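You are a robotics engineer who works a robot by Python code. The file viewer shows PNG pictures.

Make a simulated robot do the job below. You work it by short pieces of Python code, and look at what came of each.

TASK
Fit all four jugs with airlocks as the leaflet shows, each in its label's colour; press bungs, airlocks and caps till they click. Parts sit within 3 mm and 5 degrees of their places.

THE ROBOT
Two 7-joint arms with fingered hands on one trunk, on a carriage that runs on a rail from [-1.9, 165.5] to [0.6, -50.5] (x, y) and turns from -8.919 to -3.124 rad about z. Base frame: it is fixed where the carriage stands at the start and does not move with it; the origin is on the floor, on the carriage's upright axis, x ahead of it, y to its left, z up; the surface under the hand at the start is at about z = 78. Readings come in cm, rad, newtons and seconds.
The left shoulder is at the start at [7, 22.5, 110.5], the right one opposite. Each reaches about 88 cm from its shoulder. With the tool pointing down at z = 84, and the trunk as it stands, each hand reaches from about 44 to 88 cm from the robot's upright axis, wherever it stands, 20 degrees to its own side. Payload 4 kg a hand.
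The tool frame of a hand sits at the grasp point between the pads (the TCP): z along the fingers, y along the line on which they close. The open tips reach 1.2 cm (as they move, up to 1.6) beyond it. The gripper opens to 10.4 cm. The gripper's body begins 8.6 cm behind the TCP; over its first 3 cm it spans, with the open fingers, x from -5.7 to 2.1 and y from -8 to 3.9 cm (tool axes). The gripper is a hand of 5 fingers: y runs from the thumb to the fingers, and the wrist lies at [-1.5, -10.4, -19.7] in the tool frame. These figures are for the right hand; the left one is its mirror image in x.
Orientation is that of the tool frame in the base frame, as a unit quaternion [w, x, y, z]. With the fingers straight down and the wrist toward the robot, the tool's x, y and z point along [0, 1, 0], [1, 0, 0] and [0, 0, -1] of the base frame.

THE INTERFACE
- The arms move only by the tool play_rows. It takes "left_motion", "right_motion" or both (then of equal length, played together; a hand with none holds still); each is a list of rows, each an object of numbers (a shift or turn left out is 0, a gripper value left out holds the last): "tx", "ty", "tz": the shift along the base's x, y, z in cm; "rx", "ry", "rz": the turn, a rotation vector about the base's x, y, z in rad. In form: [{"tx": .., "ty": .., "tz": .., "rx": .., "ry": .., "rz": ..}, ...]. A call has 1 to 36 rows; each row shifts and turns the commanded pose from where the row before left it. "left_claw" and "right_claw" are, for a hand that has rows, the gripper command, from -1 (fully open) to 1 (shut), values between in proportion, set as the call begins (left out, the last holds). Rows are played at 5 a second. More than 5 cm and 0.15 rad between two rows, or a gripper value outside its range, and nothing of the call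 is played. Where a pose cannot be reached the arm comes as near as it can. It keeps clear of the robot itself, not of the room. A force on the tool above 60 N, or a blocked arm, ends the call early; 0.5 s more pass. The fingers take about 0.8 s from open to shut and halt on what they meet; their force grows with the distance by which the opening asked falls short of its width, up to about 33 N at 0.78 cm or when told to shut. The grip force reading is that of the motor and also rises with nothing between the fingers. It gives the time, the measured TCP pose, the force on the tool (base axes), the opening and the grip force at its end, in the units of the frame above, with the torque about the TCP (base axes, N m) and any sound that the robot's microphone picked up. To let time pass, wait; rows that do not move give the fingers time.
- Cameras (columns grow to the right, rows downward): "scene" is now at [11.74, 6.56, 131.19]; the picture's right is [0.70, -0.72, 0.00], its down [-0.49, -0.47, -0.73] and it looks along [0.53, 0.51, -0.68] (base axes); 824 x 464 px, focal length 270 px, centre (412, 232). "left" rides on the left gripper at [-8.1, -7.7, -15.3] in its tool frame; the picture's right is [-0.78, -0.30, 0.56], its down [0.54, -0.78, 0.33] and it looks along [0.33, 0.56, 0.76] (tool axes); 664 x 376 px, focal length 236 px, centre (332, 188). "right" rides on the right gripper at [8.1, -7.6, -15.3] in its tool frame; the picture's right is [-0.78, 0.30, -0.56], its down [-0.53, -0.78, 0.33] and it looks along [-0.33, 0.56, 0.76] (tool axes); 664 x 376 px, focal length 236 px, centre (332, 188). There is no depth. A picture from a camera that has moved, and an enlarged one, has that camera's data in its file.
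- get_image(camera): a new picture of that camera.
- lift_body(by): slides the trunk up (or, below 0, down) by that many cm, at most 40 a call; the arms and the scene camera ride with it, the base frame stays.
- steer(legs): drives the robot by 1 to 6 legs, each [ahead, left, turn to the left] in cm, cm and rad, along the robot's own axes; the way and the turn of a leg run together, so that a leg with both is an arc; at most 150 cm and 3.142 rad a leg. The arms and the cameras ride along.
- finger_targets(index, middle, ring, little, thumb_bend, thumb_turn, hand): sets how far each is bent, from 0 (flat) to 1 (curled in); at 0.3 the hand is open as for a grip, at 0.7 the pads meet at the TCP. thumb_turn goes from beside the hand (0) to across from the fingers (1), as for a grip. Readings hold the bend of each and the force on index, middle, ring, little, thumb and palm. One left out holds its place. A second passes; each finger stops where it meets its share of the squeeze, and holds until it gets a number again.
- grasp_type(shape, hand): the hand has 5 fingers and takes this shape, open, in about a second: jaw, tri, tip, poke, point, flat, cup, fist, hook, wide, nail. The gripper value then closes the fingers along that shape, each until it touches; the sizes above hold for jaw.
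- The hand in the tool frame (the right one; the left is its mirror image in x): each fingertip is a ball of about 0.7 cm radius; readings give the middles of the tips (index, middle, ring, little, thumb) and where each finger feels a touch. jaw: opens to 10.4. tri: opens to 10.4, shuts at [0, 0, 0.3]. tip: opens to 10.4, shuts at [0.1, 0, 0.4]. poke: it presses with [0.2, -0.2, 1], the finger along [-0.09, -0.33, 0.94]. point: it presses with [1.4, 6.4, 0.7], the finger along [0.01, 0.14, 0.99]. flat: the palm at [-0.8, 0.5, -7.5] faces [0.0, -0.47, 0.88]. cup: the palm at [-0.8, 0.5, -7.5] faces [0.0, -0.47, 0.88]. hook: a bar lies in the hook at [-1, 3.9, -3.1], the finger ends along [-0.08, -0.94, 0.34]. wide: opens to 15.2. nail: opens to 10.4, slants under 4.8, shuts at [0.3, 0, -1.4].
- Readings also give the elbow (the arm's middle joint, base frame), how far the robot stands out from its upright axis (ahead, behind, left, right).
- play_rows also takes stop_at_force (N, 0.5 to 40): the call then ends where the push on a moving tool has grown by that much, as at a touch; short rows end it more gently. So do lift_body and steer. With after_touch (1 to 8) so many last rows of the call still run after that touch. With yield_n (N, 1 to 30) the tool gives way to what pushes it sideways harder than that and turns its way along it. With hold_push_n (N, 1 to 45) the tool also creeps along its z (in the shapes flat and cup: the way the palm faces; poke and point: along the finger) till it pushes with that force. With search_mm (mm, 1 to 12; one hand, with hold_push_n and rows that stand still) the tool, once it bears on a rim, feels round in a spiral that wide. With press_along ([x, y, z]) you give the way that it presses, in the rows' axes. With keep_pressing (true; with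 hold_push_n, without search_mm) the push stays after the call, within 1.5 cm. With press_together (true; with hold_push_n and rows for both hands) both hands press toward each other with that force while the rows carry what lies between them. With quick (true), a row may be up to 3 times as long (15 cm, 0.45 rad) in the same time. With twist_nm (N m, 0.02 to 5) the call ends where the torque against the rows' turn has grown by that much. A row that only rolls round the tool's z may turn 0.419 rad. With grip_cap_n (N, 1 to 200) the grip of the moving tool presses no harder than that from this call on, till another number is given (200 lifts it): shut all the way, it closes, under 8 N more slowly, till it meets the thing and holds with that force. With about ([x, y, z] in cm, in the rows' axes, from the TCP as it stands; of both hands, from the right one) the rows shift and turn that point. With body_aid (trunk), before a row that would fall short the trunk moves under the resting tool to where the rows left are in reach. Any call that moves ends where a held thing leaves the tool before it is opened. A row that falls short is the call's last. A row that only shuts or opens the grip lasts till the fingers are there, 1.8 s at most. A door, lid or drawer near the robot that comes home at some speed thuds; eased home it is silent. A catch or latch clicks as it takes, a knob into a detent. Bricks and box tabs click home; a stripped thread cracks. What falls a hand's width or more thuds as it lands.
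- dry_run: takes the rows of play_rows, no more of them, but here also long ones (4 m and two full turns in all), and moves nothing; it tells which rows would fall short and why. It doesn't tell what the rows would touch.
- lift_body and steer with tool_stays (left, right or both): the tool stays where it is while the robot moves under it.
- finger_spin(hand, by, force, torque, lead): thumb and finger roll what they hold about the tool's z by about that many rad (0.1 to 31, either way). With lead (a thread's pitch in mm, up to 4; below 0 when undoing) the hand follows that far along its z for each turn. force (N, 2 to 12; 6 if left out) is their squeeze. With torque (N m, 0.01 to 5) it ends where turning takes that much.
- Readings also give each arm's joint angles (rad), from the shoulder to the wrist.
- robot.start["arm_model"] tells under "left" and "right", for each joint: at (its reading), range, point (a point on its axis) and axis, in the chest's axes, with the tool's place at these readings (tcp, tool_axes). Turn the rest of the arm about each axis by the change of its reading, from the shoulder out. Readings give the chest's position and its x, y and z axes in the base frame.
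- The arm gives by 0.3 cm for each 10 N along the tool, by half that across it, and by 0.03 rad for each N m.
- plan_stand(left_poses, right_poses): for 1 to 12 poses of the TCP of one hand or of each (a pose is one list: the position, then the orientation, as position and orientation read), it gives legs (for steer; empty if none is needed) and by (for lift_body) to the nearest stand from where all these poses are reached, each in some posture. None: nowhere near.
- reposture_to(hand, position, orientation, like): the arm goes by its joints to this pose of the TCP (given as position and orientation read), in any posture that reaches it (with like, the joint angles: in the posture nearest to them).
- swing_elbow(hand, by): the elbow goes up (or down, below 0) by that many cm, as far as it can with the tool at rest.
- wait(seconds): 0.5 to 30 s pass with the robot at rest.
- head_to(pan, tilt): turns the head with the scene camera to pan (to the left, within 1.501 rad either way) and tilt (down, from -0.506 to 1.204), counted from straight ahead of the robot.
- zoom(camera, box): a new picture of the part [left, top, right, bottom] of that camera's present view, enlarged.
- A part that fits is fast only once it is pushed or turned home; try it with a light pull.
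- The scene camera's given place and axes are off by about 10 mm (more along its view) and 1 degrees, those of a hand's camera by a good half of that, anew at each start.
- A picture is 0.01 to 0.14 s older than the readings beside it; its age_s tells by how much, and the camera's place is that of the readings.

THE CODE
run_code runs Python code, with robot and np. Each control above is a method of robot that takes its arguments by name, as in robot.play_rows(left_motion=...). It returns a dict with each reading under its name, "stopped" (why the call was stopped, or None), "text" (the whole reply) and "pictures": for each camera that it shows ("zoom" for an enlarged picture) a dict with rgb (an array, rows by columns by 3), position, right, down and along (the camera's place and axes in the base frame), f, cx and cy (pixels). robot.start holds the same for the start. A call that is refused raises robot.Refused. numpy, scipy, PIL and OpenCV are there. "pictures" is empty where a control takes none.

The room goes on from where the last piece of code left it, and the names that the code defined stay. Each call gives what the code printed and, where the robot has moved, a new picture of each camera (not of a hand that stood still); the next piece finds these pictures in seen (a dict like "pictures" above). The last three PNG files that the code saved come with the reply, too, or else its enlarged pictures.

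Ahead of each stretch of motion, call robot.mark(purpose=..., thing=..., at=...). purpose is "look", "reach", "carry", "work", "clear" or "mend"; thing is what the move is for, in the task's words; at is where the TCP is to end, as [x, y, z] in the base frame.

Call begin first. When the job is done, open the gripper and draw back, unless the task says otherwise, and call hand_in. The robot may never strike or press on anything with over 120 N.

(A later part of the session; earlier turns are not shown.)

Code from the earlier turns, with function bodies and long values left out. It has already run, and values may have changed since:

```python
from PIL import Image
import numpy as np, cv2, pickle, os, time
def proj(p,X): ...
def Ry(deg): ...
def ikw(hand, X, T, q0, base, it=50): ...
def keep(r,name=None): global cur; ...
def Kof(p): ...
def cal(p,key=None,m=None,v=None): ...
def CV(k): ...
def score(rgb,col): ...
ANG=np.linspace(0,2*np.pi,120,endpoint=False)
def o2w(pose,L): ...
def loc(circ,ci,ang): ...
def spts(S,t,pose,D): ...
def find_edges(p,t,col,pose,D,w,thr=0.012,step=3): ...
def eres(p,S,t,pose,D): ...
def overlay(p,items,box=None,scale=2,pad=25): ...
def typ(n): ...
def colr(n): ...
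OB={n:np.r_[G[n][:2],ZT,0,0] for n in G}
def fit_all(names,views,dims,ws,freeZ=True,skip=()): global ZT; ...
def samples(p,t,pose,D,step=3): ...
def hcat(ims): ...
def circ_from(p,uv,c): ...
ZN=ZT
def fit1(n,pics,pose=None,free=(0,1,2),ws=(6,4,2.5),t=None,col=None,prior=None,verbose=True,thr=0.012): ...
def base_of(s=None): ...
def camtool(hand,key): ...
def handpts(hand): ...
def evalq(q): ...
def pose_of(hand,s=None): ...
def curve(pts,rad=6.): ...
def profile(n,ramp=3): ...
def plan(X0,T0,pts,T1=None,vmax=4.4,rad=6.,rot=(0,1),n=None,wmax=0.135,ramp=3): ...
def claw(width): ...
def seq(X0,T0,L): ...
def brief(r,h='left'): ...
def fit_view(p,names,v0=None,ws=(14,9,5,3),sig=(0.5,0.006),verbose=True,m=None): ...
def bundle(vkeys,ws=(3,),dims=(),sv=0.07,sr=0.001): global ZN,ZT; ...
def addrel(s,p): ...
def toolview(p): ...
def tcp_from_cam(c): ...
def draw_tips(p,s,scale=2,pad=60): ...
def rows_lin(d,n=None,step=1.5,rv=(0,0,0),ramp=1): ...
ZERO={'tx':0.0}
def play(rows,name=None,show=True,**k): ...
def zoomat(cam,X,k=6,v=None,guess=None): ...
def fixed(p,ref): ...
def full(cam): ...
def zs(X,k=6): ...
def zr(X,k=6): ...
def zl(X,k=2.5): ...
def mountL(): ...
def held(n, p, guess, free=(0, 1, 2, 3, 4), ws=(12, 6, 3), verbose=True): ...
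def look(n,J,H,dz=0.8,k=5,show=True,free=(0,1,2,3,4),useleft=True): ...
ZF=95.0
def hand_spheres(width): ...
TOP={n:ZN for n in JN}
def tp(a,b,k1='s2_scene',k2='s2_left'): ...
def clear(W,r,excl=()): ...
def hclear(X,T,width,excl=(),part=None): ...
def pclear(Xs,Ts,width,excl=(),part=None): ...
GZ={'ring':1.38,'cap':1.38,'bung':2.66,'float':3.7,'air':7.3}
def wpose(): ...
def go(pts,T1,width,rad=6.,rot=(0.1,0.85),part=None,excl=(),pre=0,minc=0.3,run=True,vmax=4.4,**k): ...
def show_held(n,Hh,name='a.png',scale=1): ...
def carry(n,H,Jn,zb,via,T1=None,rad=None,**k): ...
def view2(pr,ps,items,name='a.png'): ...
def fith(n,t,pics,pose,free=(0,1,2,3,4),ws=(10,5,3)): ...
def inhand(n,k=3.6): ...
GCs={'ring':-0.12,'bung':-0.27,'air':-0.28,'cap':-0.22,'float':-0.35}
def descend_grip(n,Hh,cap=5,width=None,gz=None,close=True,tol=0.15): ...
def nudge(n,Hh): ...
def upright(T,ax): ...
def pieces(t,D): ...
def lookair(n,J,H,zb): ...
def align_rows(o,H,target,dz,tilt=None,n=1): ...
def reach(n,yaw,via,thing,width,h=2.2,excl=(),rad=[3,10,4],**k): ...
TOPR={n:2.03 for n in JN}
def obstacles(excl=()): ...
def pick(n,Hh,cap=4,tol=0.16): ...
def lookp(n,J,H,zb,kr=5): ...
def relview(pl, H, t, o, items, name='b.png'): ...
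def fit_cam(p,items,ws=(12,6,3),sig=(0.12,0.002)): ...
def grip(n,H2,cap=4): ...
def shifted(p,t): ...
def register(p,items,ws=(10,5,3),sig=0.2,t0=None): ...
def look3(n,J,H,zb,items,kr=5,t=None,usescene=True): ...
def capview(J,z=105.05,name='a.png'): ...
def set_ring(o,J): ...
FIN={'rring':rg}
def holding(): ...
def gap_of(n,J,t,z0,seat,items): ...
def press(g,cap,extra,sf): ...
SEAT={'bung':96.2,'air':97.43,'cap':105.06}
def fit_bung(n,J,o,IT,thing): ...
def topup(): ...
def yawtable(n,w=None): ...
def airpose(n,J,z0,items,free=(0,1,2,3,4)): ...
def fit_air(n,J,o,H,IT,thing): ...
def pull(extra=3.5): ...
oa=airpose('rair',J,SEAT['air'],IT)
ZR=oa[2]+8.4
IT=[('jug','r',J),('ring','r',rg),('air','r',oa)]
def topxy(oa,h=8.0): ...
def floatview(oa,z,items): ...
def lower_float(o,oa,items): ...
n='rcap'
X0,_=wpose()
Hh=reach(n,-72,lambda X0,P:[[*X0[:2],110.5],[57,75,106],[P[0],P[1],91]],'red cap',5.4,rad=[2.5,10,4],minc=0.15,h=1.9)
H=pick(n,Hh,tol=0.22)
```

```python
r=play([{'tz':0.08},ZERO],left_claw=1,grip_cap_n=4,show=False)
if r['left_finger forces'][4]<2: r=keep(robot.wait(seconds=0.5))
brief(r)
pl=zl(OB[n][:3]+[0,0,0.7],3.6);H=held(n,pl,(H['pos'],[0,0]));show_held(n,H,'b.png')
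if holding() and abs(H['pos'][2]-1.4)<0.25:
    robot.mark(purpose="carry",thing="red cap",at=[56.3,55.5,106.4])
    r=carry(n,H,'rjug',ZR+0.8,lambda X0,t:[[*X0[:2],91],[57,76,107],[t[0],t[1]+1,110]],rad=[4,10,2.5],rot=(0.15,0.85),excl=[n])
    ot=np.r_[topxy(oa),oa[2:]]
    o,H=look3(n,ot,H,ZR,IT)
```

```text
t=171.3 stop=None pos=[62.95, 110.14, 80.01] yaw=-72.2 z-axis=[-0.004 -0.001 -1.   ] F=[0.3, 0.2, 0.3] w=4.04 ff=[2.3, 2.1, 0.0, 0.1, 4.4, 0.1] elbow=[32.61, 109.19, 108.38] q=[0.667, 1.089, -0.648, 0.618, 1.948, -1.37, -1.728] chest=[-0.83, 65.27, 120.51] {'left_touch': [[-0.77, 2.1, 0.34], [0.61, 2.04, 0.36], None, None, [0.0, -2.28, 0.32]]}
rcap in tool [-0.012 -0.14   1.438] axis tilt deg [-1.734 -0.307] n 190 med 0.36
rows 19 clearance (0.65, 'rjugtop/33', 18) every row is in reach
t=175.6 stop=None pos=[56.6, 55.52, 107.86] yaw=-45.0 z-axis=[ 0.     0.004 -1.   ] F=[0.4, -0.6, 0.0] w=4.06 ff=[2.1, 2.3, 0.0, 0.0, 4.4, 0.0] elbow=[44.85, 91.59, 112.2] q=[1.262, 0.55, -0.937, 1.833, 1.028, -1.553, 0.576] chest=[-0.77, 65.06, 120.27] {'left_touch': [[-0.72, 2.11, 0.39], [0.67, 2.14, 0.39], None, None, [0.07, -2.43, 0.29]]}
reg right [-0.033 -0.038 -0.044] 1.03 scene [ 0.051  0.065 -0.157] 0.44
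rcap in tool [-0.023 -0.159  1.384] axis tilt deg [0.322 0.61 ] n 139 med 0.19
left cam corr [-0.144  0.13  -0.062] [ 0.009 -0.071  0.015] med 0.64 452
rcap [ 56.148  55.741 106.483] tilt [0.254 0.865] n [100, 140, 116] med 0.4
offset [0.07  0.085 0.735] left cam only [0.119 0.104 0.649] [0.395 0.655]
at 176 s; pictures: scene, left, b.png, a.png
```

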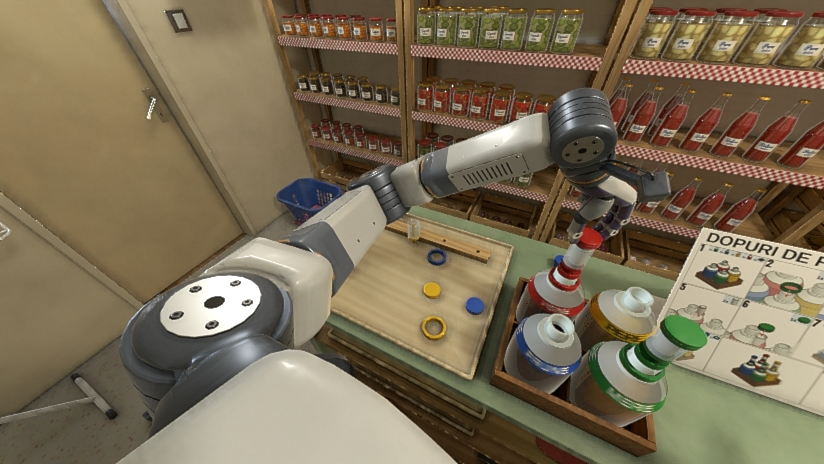

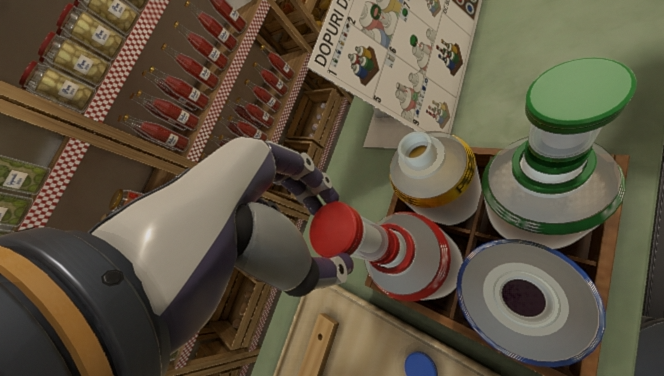

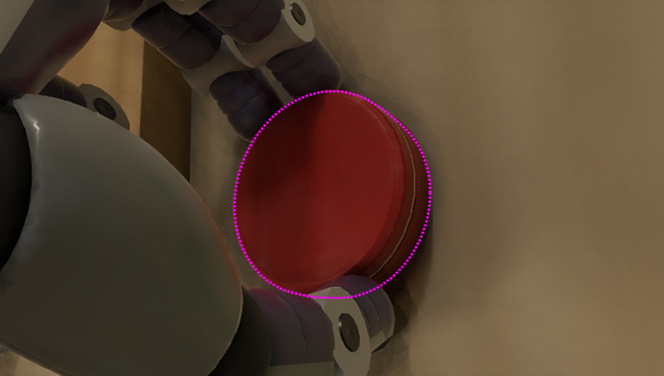

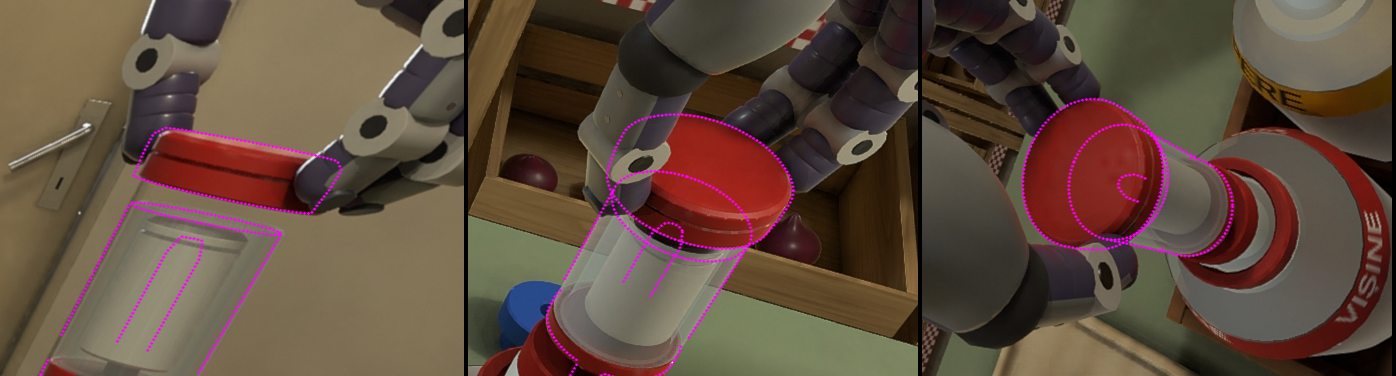

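```python
def cappose(n,J,z0,items):
    tr,_=register(zr([*J[:2],98],3),items);ts,_=register(zs([*J[:2],98],3.5),items)
    pr=shifted(zr([*J[:2],105.5],6),tr);ps=shifted(zs([*J[:2],105.5],6),ts)
    o=fit1(n,[pr,ps],pose=np.r_[J[:2],z0,0,0],free=(0,1,2,3,4),ws=(10,5,3),verbose=False,prior=[1,1,1,60,60])
    print(n,'below rim',round(ZR-o[2],2),'xy',o[:2]-J[:2],'tilt',np.degrees(o[3:]));view2(pr,ps,[('cap',o)]);return o
def fit_cap(n,J,o,IT,thing):
    robot.mark(purpose="work",thing=thing,at=[float(J[0]),float(J[1]),106.4])
    z0=cur['left_position'][2];h=o[2]-ZR
    r=play(rows_lin([J[0]-o[0]-0.04,J[1]-o[1],-(h-0.3)],1)+rows_lin([0,0,-0.72],3,ramp=0),stop_at_force=3)
    o2=cappose(n,J,o[2]-(z0-r['left_position'][2]),IT)
    if o2[2]>ZR-0.2 or np.degrees(np.linalg.norm(o2[3:]))>5 or np.abs(o2[:2]-J[:2]).max()>0.2: print('NOT ON');return o2,False
    r=press(o2[2]-(ZR-0.8),14,0.85,16)
    o2=cappose(n,J,ZR-0.8,IT)
    if r.get('heard')!='snap': print('NO SNAP');return o2,False
    r=pull();ok=topup();o2=cappose(n,J,ZR-0.8,IT)
    return o2,ok
oc,ok=fit_cap(n,ot,o,IT,'red cap');print(ok)
```

```text
t=176.7 stop=None pos=[56.27, 55.34, 106.73] yaw=-45.1 z-axis=[-0.002  0.004 -1.   ] F=[-0.2, 1.0, -0.7] w=4.06 ff=[2.1, 2.3, 0.0, 0.0, 4.3, 0.1] elbow=[44.82, 91.78, 111.44] q=[1.239, 0.553, -0.946, 1.841, 1.009, -1.538, 0.579] chest=[-0.78, 65.05, 120.27] {'left_touch': [[-0.68, 2.1, 0.36], [0.52, 2.1, 0.41], None, None, [0.09, -2.45, 0.29]]}
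rcap below rim 0.39 xy [-0.014 -0.037] tilt [0.492 0.74 ]
t=178.5 stop=None pos=[56.28, 55.27, 106.36] yaw=-45.0 z-axis=[ 0.005 -0.002 -1.   ] F=[0.0, -0.6, 12.5] w=3.79 ff=[9.4, 9.0, 0.1, 0.1, 15.4, 0.0] elbow=[44.62, 92.03, 111.54] q=[1.225, 0.56, -0.946, 1.85, 0.997, -1.52, 0.579] chest=[-0.88, 65.06, 120.2] {'left_mean force': [0.73, -0.73, 12.83], 'left_touch': [[-0.73, 2.22, 0.49], [0.71, 2.15, 0.44], None, None, [0.07, -2.39, 0.31]], 'heard': 'snap'}
rcap below rim 0.72 xy [-0.054 -0.052] tilt [-2.06   0.841]
t=179.7 stop=None pos=[56.25, 55.43, 106.5] yaw=-45.1 z-axis=[ 0.002  0.001 -1.   ] F=[-0.6, -0.5, -1.4] w=3.79 ff=[7.3, 7.5, 0.0, 0.0, 14.3, 0.0] elbow=[44.65, 91.82, 111.42] q=[1.232, 0.555, -0.946, 1.847, 1.004, -1.532, 0.579] chest=[-0.73, 65.04, 120.28] {'left_mean force': [-0.85, -0.56, -1.49], 'left_touch': [[-0.84, 2.13, 0.41], [0.58, 2.09, 0.37], None, None, [0.02, -2.38, 0.29]]}
t=180.5 stop=None pos=[56.25, 55.42, 106.54] yaw=-45.1 z-axis=[ 0.002  0.001 -1.   ] F=[-1.7, 0.0, -4.7] w=3.72 ff=[6.8, 6.5, 0.0, 0.0, 13.9, 0.0] elbow=[44.65, 91.82, 111.42] q=[1.234, 0.555, -0.946, 1.847, 1.004, -1.534, 0.579] chest=[-0.7, 65.04, 120.29] {'left_mean force': [-1.16, -0.17, -4.41], 'left_touch': [[-0.85, 2.08, 0.43], [0.67, 2.11, 0.41], None, None, [-0.02, -2.41, 0.25]]}
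rcap below rim 0.66 xy [-0.088 -0.041] tilt [-0.652  0.599]
True
at 181 s; pictures: scene, left, a.png
```

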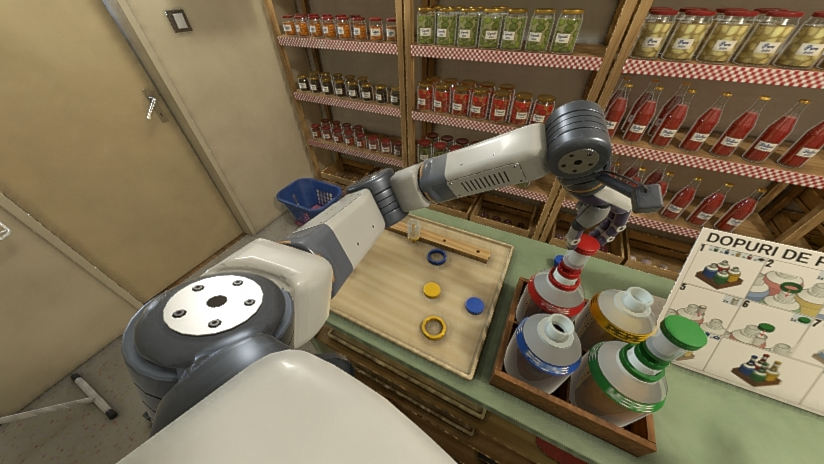

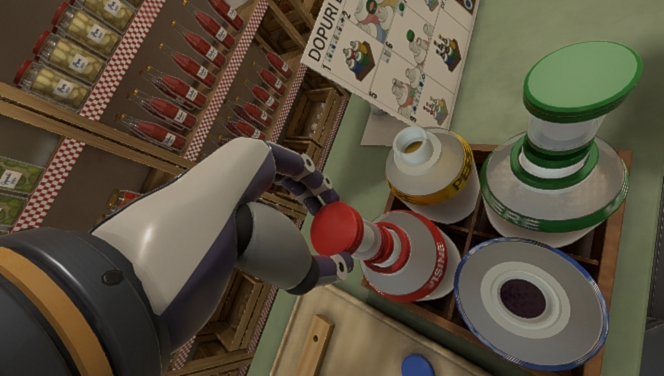

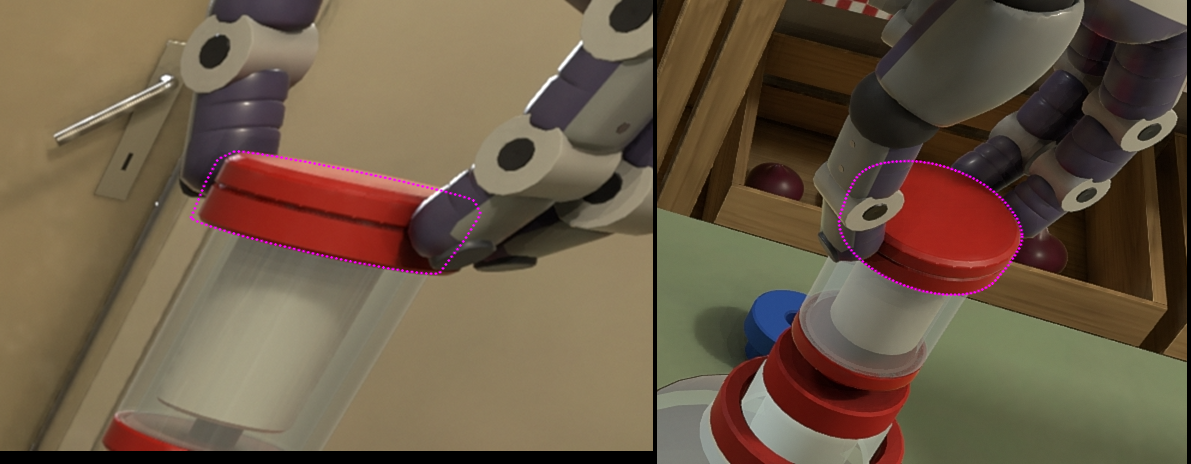

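```python
TOP['rjug']=106.5;TOPR['rjug']=2.3
def draw_sph(p,W,r):
    im=p['rgb'].copy()
    for t,rr in zip(W,r):
        d=t-p['position'];L=np.linalg.norm(d);d/=L;a=np.cross(d,[0,0,1]);a/=np.linalg.norm(a);b=np.cross(d,a)
        uv=proj(p,t+rr*(np.outer(np.cos(ANG),a)+np.outer(np.sin(ANG),b)));cv2.polylines(im,[uv.astype(np.int32)],True,(0,255,255),1,cv2.LINE_AA)
    return im
X,T=wpose();S=hand_spheres(4.0);W=S[:,:3]@T.T+X
Image.fromarray(draw_sph(zs(X+[-4,3,12],2.2),W,S[:,3])).save('a.png')
Image.fromarray(cv2.resize(draw_sph(zr(X+[-4,3,10],1.5),W,S[:,3])[::-1,::-1],None,fx=1.5,fy=1.5)).save('b.png')
Jy=OB['yjug']
print([(y,*[round(v,1) if not isinstance(v,str) else v for v in hclear(np.r_[Jy[:2],ZF+1.4],Ry(y),6.6,['yjug'])]) for y in range(-65,-10,5)])
```

```text
[(-65, 1.9, 'rjugtop/27'), (-60, 2.0, 'leaflet/3'), (-55, 2.2, 'leaflet/3'), (-50, 2.4, 'leaflet/3'), (-45, 2.7, 'leaflet/3'), (-40, 3.0, 'rjugtop/26'), (-35, 3.0, 'rjugtop/26'), (-30, 3.2, 'rjugtop/26'), (-25, 3.4, 'rjugtop/26'), (-20, 3.1, 'gjugtop/27'), (-15, 2.7, 'gjugtop/27')]
at 181 s; pictures: a.png, b.png
```

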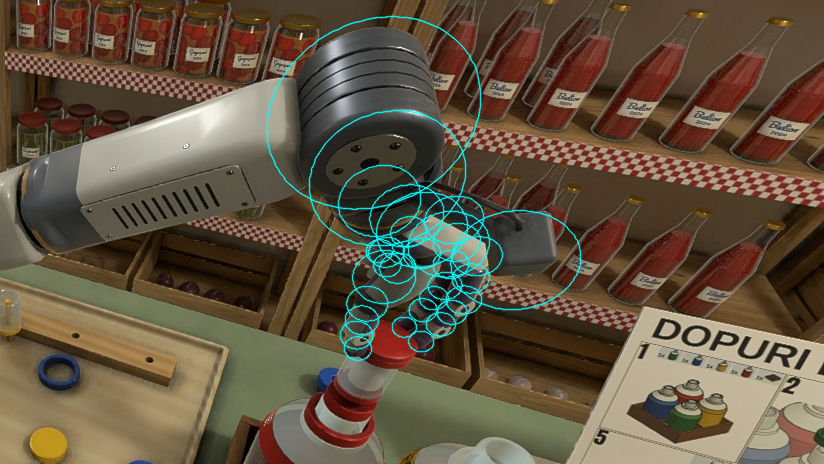

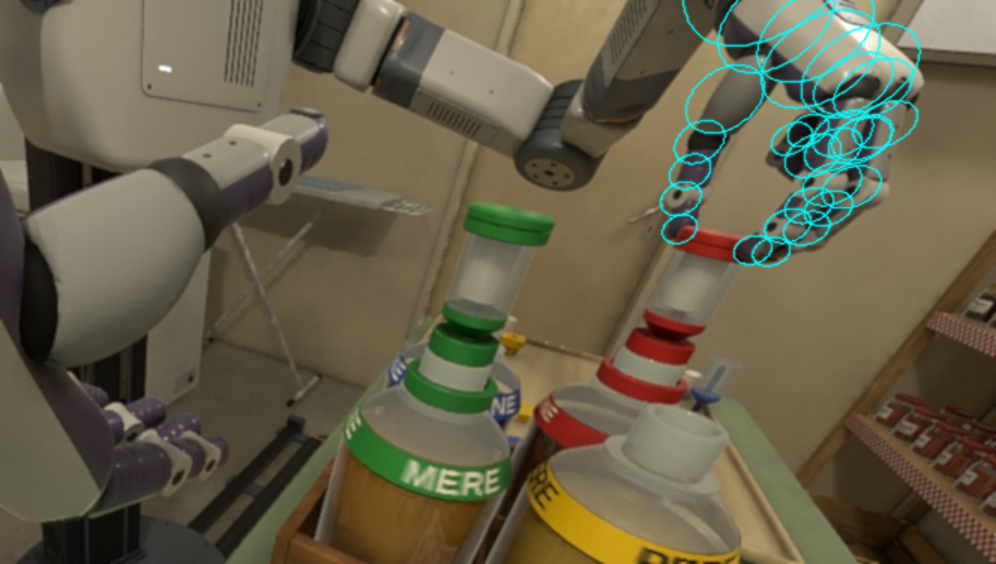

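```python
robot.mark(purpose="clear",thing="red cap",at=[56.3,55.5,110])
r=play([ZERO],left_claw=claw(6.6),show=False)
n='yring'
Hh=reach(n,-45,lambda X0,P:[[*X0[:2],111],[47,73,105],[P[0],P[1],92]],'yellow ring',6.6,rad=[2.5,7,5],minc=0.15,h=1.9)
H=pick(n,Hh,tol=0.22);show_held(n,H,'b.png')
```

```text
rows 14 clearance (0.8, 'rjugtop/12', 0) every row is in reach
t=186.2 stop=None pos=[42.24, 77.86, 82.14] yaw=-45.1 z-axis=[ 0.002  0.001 -1.   ] F=[-0.5, 0.1, -0.3] w=6.77 ff=[0.0, 0.0, 0.1, 0.0, 0.0, 0.0] elbow=[25.81, 115.11, 112.38] q=[0.274, 1.361, -0.932, 2.335, 0.504, -0.742, 0.749] chest=[-0.73, 65.05, 120.29] 
yring in tool [-0.027 -0.18   3.566] raw [-0.035 -0.188  3.548]  world-reading [-0.106  0.089 -0.015]
yring in tool [-0.052 -0.126  1.357] raw [-0.049 -0.123  1.363]  world-reading [-0.091  0.127  0.006]
t=188.8 stop=None pos=[42.23, 77.87, 79.93] yaw=-45.1 z-axis=[ 0.002  0.001 -1.   ] F=[0.0, -0.3, 0.5] w=5.18 ff=[2.4, 1.7, 0.1, 0.0, 3.9, 0.0] elbow=[26.02, 114.4, 111.39] q=[0.284, 1.33, -1.0, 2.285, 0.433, -0.709, 0.777] chest=[-0.78, 65.19, 120.56] {'left_mean force': [0.0, -0.06, 0.03], 'left_touch': [[-0.64, 2.67, 0.38], [0.76, 2.48, 0.46], None, None, [0.16, -3.04, 0.37]]}
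[[-0.88, 3.12, 0.43], [0.8, 3.0, 0.38], [2.5, -0.72, -6.01], [3.61, -0.75, -6.74], [-0.06, -3.73, 0.33]]
yring in tool [-0.125 -0.414  1.126] axis tilt deg [ 2.388 -0.595] n 339 med 0.61
at 189 s; pictures: scene, left, b.png
```

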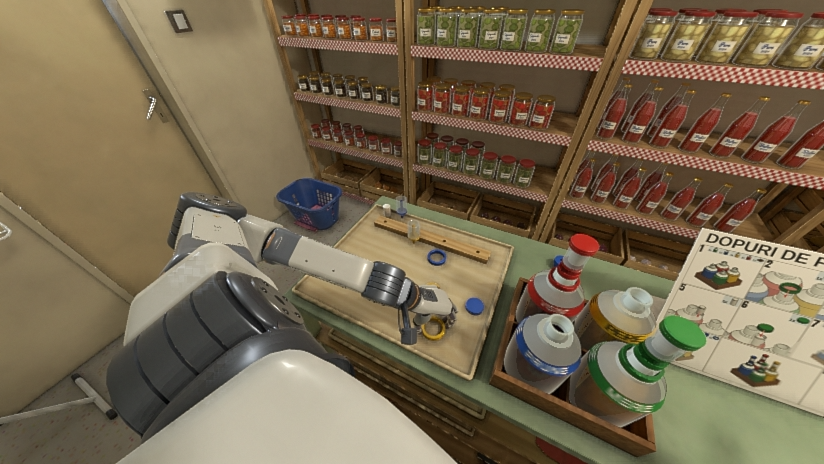

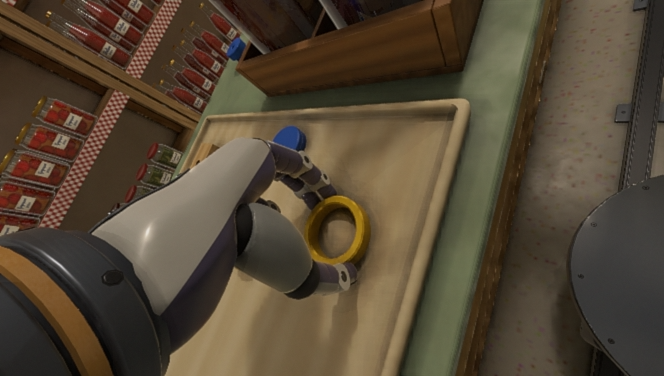

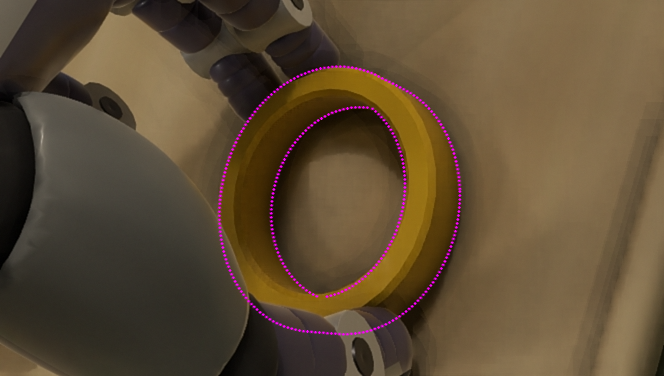

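```python
H['pos']=np.array([-0.04,-0.28,1.36]);H['ax']=np.array([0,0,-1.]);H['o'][3:]=0
J=OB['yjug'];TY=Ry(-35)
robot.mark(purpose="carry",thing="yellow ring",at=[56.4,42.9,96.4])
r=carry(n,H,'yjug',ZN+0.9,lambda X0,t:[[*X0[:2],95],[45,64,109.5],[t[0]-0.3,t[1]+0.3,110.5]],T1=TY,rad=[6,8,4],excl=[n])
IT=[('jug','y',J)]
o,H=look3(n,J,H,ZN,IT)
```

```text
rows 18 clearance (1.02, 'yjugtop/32', 17) left hand would fall short: row 6 (row 6: joint 4 at its end (1 is at the shoulder); short by 4.3 cm and 0.017 rad; another posture of the arm reaches the last pose; with body_aid the robot looks for a place from which the rows are in reach)
Traceback (most recent call last):
  File "code93", line 5, in <module>
    r=carry(n,H,'yjug',ZN+0.9,lambda X0,t:[[*X0[:2],95],[45,64,109.5],[t[0]-0.3,t[1]+0.3,110.5]],T1=TY,rad=[6,8,4],excl=[n])
  File "code41", line 6, in carry
    return go(via(X0,tgt)+[tgt],T1,cur['left_width']+0.5,rad=rad or [4,10,2.5],part=(typ(n),H['pos']),**k)
  File "code39", line 11, in go
    assert c[0]>=minc and d.startswith('every'),'not played'
           ^^^^^^^^^^^^^^^^^^^^^^^^^^^^^^^^^^^^
AssertionError: not played
at 189 s; pictures: scene
```

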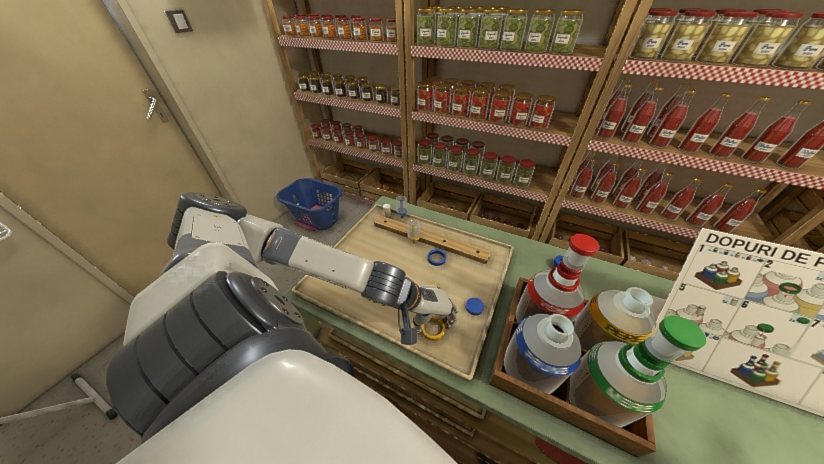

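```python
r=carry(n,H,'yjug',ZN+0.9,lambda X0,t:[[*X0[:2],85.5],[52,72,102],[52,62,110.5],[t[0]-0.3,t[1]+0.3,110.5]],T1=TY,rad=[3,6,5,4],excl=[n])
IT=[('jug','y',J)]
o,H=look3(n,J,H,ZN,IT)
Image.fromarray(cv2.resize(zr([50,46,106],1.7)['rgb'][::-1,::-1],None,fx=1.3,fy=1.3)).save('b.png')
```

```text
rows 18 clearance (1.02, 'yjugtop/32', 17) every row is in reach
t=192.9 stop=None pos=[56.62, 42.95, 100.0] yaw=-35.1 z-axis=[-0.004 -0.002 -1.   ] F=[-0.7, -1.6, -0.4] w=5.04 ff=[1.7, 1.9, 0.0, 0.0, 3.5, 0.0] elbow=[44.86, 80.89, 109.95] q=[1.227, 0.223, -1.129, 1.552, 0.724, -1.471, 0.824] chest=[-0.78, 65.2, 120.53] {'left_touch': [[-0.75, 2.62, 0.39], [0.81, 2.51, 0.42], None, None, [0.08, -3.12, 0.23]]}
reg right [-0.039 -0.002 -0.041] 0.56 scene [-0.056  0.048  0.108] 0.47
yring in tool [ 0.06  -0.256  1.336] axis tilt deg [-0.441  0.389] n 271 med 0.27
left cam corr [-0.027 -0.093 -0.003] [-0.04  -0.052 -0.029] med 0.55 326
yring [56.388 43.306 98.63 ] tilt [0.27  0.289] n [205, 270, 245] med 0.39
offset [0.123 0.253 0.778] left cam only [0.099 0.243 0.797] [0.48  0.185]
at 193 s; pictures: scene, left, a.png, b.png
```

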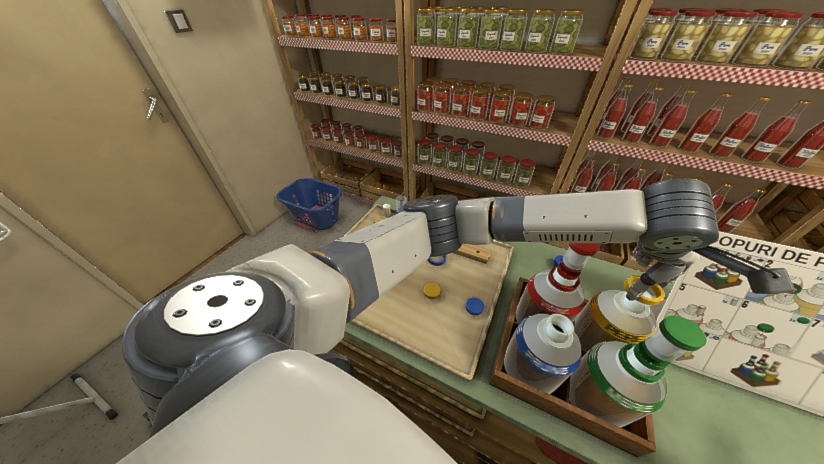

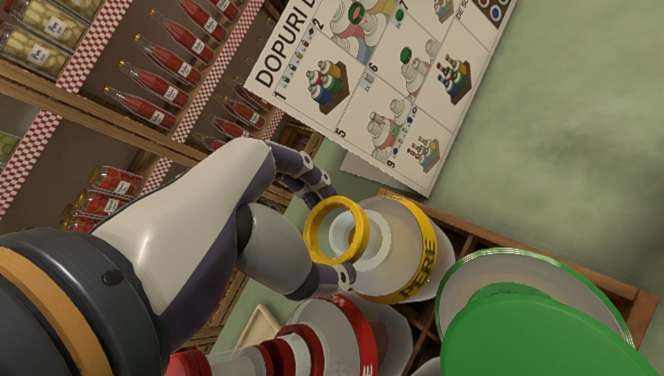

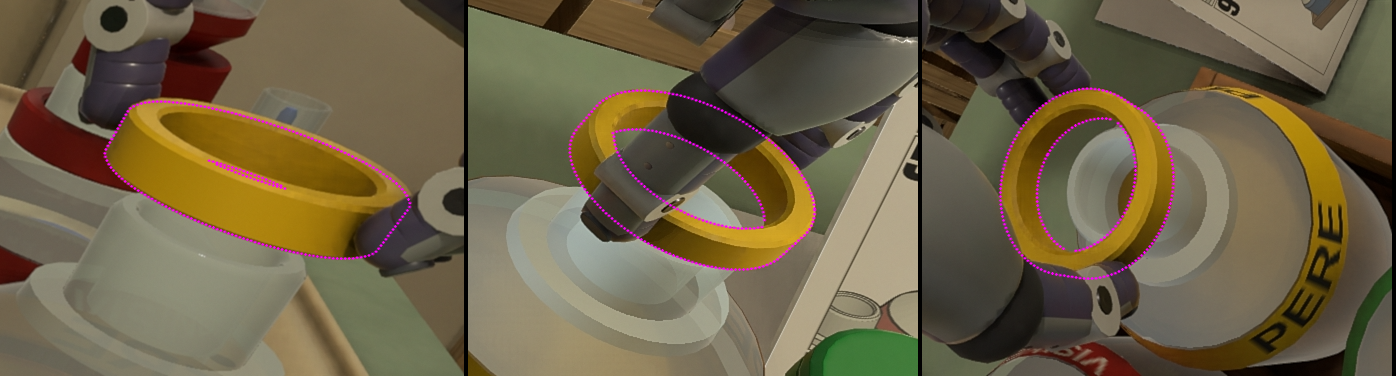

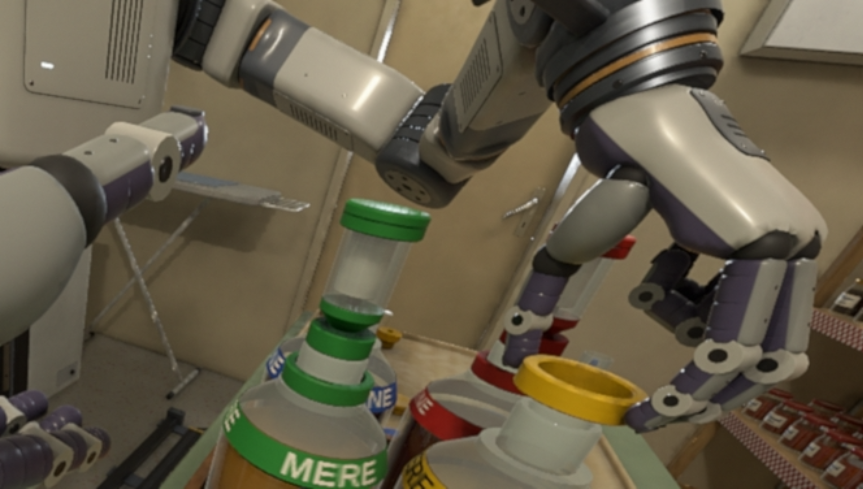

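```python
q=set_ring(o,J)
def regs(J,items,z,kr=5):
    tr,_=register(zr([*J[:2],96],3),items);ts,_=register(zs([*J[:2],96],3.5),items)
    return shifted(zr([*J[:2],z],kr),tr),shifted(zs([*J[:2],z]),ts)
outY=lambda X0,P:[[*X0[:2],110.5],[53,62,110.5],[P[0]+1,P[1]-8,94],[P[0],P[1],88]]
if abs(q[2]-ZF)<0.35 and abs(cur['left_wrist_force'][2])<5:
    robot.mark(purpose="clear",thing="yellow ring",at=[56.4,42.9,110])
    r=play([ZERO],left_claw=claw(6.6),show=False)
    n='ybung'
    Hh=reach(n,-25,lambda X0,P:[[*X0[:2],110.5],[53,64,110.5],[P[0],P[1],90]],'yellow bung',6.6,rad=[4,8,4],minc=0.15,h=2.2,excl=['yjug'],rot=(0.3,0.85))
    show_held(n,Hh,'b.png')
    pr,ps=regs(J,IT,96)
    rg=fit1('yring',[pr,ps],pose=np.r_[J[:2],ZF,0,0],free=(0,1),ws=(6,3));print(rg[:3]-J[:3]);view2(pr,ps,[('ring',rg)])
```

```text
t=194.1 stop=None pos=[56.61, 42.75, 96.4] yaw=-35.1 z-axis=[-0.002 -0.001 -1.   ] F=[0.5, 1.1, -0.7] w=5.04 ff=[1.8, 1.9, 0.0, 0.0, 3.5, 0.1] elbow=[44.19, 80.78, 108.19] q=[1.189, 0.229, -1.176, 1.539, 0.691, -1.41, 0.845] chest=[-0.71, 65.11, 120.14] {'left_touch': [[-0.62, 2.62, 0.43], [0.75, 2.49, 0.42], None, None, [0.22, -3.09, 0.31]]}
yring [56.304 43.032 95.143] tilt [0. 0.] n [172, 185] med 0.49
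ring [ 0.038 -0.021  0.143]
rows 23 clearance (1.62, 'ybung/12', 22) every row is in reach
t=200.4 stop=None pos=[48.63, 108.63, 83.73] yaw=-24.8 z-axis=[ 0.002  0.001 -1.   ] F=[0.4, 0.0, -0.5] w=6.69 ff=[0.0, 0.1, 0.1, 0.1, 0.0, 0.1] elbow=[16.26, 118.3, 124.97] q=[0.939, 1.869, -1.679, 1.822, 2.114, -0.229, -0.674] chest=[-0.77, 65.07, 120.19] 
ybung in tool [-0.033 -0.313  5.091] raw [-0.076 -0.354  4.993]  world-reading [-0.093 -0.025 -0.08 ]
yring [56.257 43.092 95.   ] tilt [0. 0.] n [203, 218] med 0.59
[-0.009  0.039 -2.852]
at 200 s; pictures: scene, left, b.png, a.png
```

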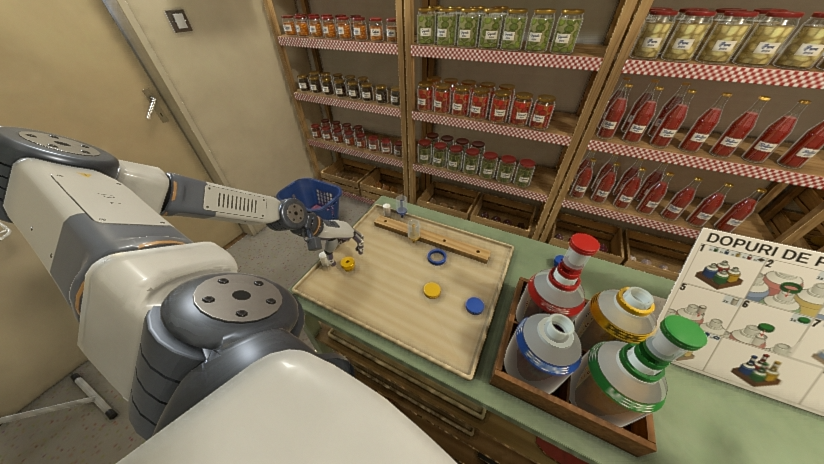

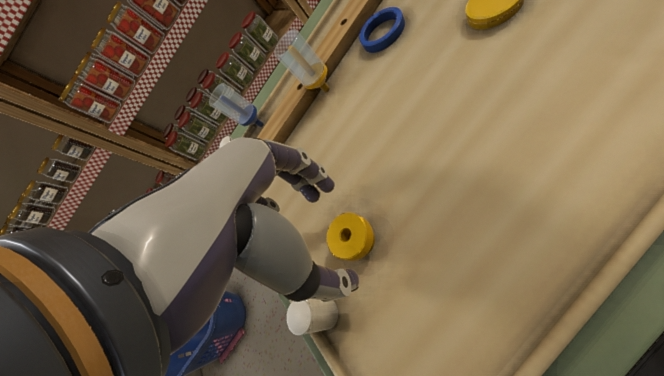

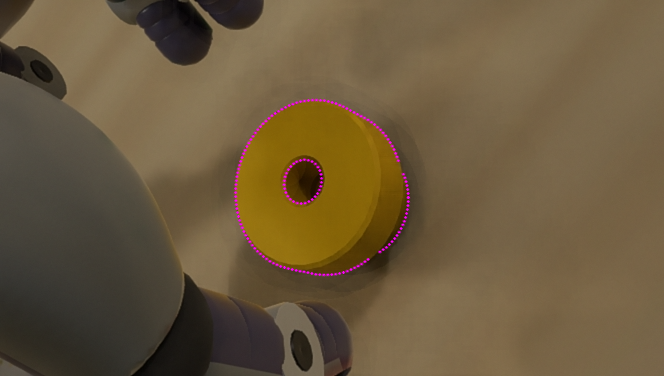

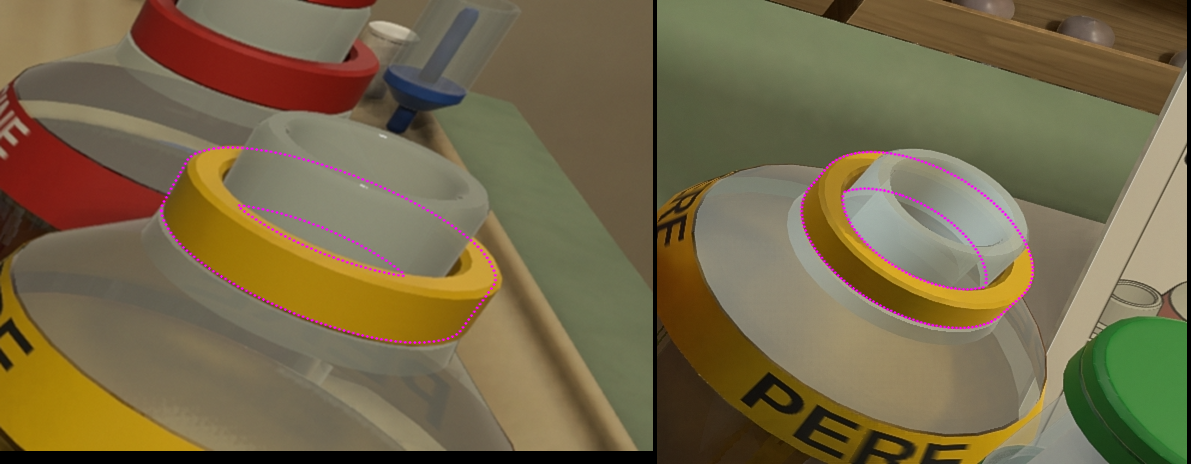

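```python
FIN['yring']=rg;GCs['bung']=-0.2;GZ['bung']=2.82
H=pick(n,Hh,cap=5,tol=0.22);show_held(n,H,'b.png')
if holding():
    robot.mark(purpose="carry",thing="yellow bung",at=[56.4,42.9,99.0])
    r=carry(n,H,'yjug',ZN+0.8,lambda X0,t:[[*X0[:2],89],[53,66,111.5],[t[0]-0.2,t[1]+0.3,111.8]],T1=TY,rad=[4,8,4],rot=(0.1,0.7),excl=[n])
    IT=[('jug','y',J),('ring','y',rg)]
    o,H=look3(n,J,H,ZN,IT)
```

```text
ybung in tool [-0.029 -0.316  2.882] raw [-0.108 -0.392  2.723]  world-reading [-0.091 -0.009 -0.13 ]
t=202.6 stop=None pos=[48.64, 108.61, 81.58] yaw=-24.8 z-axis=[ 0.002  0.001 -1.   ] F=[0.5, 0.5, 0.1] w=3.53 ff=[2.1, 1.6, 0.0, 0.0, 3.8, 0.0] elbow=[16.96, 118.06, 123.74] q=[0.99, 1.824, -1.77, 1.784, 2.162, -0.188, -0.742] chest=[-0.77, 65.06, 120.19] {'left_mean force': [0.32, 0.07, -0.09], 'left_touch': [[-0.76, 1.87, 0.44], [0.66, 1.83, 0.39], None, None, [-0.12, -1.97, 0.29]]}
[[-0.88, 2.37, 0.41], [0.76, 2.3, 0.43], [2.56, -0.72, -5.86], [3.62, -0.84, -6.41], [0.01, -2.62, 0.23]]
ybung in tool [-0.133 -0.214  2.632] axis tilt deg [-1.257  0.501] n 218 med 0.57
rows 23 clearance (0.8, 'yjugtop/31', 22) every row is in reach
t=207.7 stop=None pos=[56.56, 42.83, 101.11] yaw=-34.8 z-axis=[ 0.003 -0.001 -1.   ] F=[0.0, 0.0, 0.4] w=3.22 ff=[2.8, 1.6, 0.1, 0.0, 4.3, 0.1] elbow=[44.63, 79.87, 109.39] q=[1.223, 0.201, -1.082, 1.557, 0.705, -1.52, 0.805] chest=[-0.72, 65.07, 120.07] {'left_touch': [[-0.81, 1.9, 0.33], [0.62, 1.68, 0.4], None, None, [-0.1, -1.97, 0.24]]}
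reg right [-0.069  0.011 -0.047] 0.88 scene [-0.093  0.062 -0.215] 0.43
ybung in tool [-0.191 -0.205  2.642] axis tilt deg [-0.991 -0.153] n 153 med 0.41
left cam corr [-0.081 -0.008 -0.105] [-0.068 -0.083 -0.013] med 0.82 429
ybung [56.256 43.056 98.274] tilt [ 2.766 -0.332] n [218, 154, 149] med 0.63
offset [-0.009  0.003  0.423] left cam only [-0.142 -0.097  0.558] [ 0.762 -0.949]
at 208 s; pictures: scene, left, b.png, a.png
```

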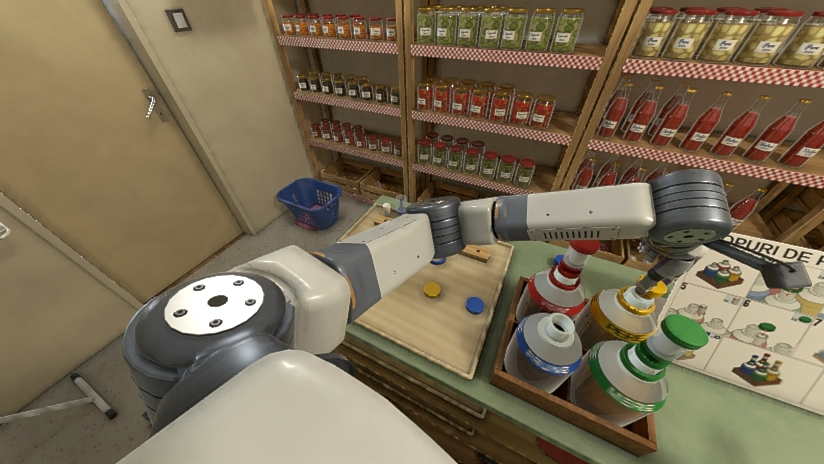

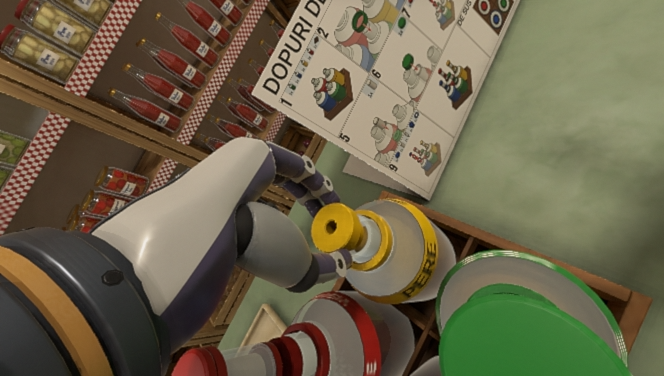

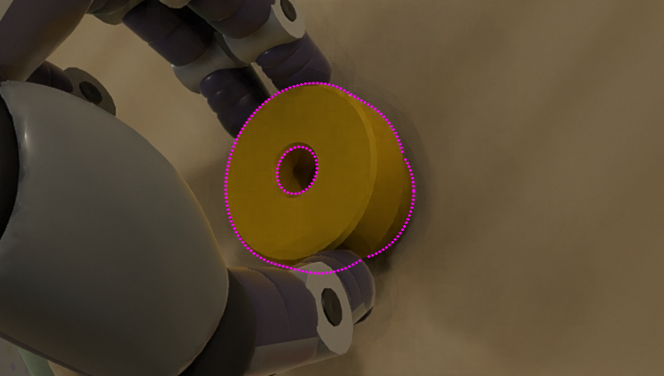

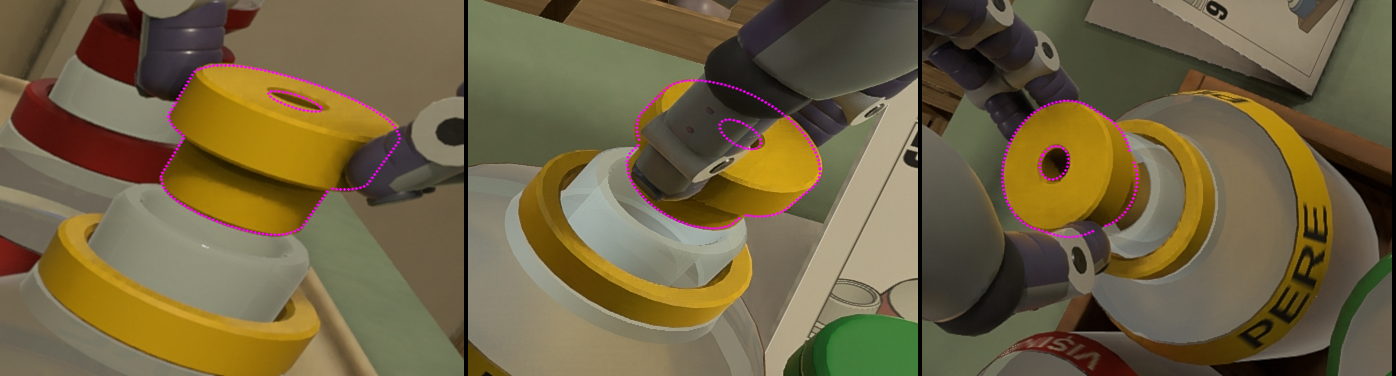

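```python
def fit_bung(n,J,o,IT,thing):
    robot.mark(purpose="work",thing=thing,at=[float(J[0]),float(J[1]),98.9])
    z0=cur['left_position'][2];h=o[2]-ZN
    r=play(rows_lin([J[0]-o[0],J[1]-o[1],-(h-0.25)],1)+rows_lin([0,0,-0.75],3,ramp=0),stop_at_force=4)
    o2=gap_of(n,J,'bhead',o[2]-(z0-r['left_position'][2]),SEAT['bung'],IT)
    if o2[2]>ZN-0.3 or np.abs(o2[:2]-J[:2]).max()>0.25: print('NOT IN');return o2,False
    r=play([ZERO],left_claw=1,grip_cap_n=20,show=False)
    g=o2[2]-SEAT['bung']+1.15
    r=play(rows_lin([0,0,-g],int(np.ceil(g/0.3)),ramp=0)+[ZERO,ZERO],stop_at_force=24)
    o2=gap_of(n,J,'bhead',SEAT['bung']+0.1,SEAT['bung'],IT)
    if r.get('heard')!='snap': print('NO SNAP');return o2,False
    r=pull();ok=topup();o2=gap_of(n,J,'bhead',SEAT['bung'],SEAT['bung'],IT)
    return o2,ok
ob,ok=fit_bung(n,J,o,IT,'yellow bung');print(ok)
```

```text
t=208.9 stop=None pos=[56.49, 42.93, 100.32] yaw=-34.8 z-axis=[ 0.004  0.    -1.   ] F=[-0.6, 0.6, 1.5] w=3.23 ff=[2.8, 1.8, 0.1, 0.0, 4.6, 0.0] elbow=[44.43, 80.07, 108.86] q=[1.208, 0.204, -1.089, 1.557, 0.693, -1.506, 0.806] chest=[-0.75, 65.07, 120.08] {'left_touch': [[-0.83, 1.79, 0.4], [0.57, 1.67, 0.34], None, None, [-0.12, -1.99, 0.34]]}
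ybung left to go 1.29 xy [-0.055 -0.017]
t=211.9 stop=None pos=[56.43, 42.86, 98.85] yaw=-34.8 z-axis=[ 0.012 -0.01  -1.   ] F=[0.7, 1.7, 18.0] w=2.96 ff=[10.8, 11.5, 0.0, 0.1, 21.6, 0.1] elbow=[44.38, 80.25, 108.25] q=[1.183, 0.215, -1.11, 1.559, 0.67, -1.466, 0.819] chest=[-0.81, 65.11, 120.23] {'left_mean force': [0.99, 2.15, 17.18], 'left_touch': [[-0.84, 1.82, 0.38], [0.7, 1.74, 0.36], None, None, [-0.16, -1.99, 0.2]], 'heard': 'snap'}
ybung left to go 0.06 xy [-0.049 -0.008]
t=213.1 stop=None pos=[56.53, 42.88, 99.07] yaw=-34.8 z-axis=[ 0.001  0.003 -1.   ] F=[-1.2, 1.6, -7.3] w=2.77 ff=[9.4, 8.5, 0.0, 0.0, 18.6, 0.0] elbow=[44.53, 80.07, 108.53] q=[1.192, 0.209, -1.105, 1.555, 0.682, -1.485, 0.813] chest=[-0.64, 65.1, 120.17] {'left_mean force': [-0.89, 1.38, -5.98], 'left_touch': [[-0.82, 1.79, 0.36], [0.79, 1.7, 0.43], None, None, [-0.14, -2.03, 0.31]]}
ybung left to go 0.06 xy [-0.055  0.002]
True
at 213 s; pictures: scene, left, a.png
```

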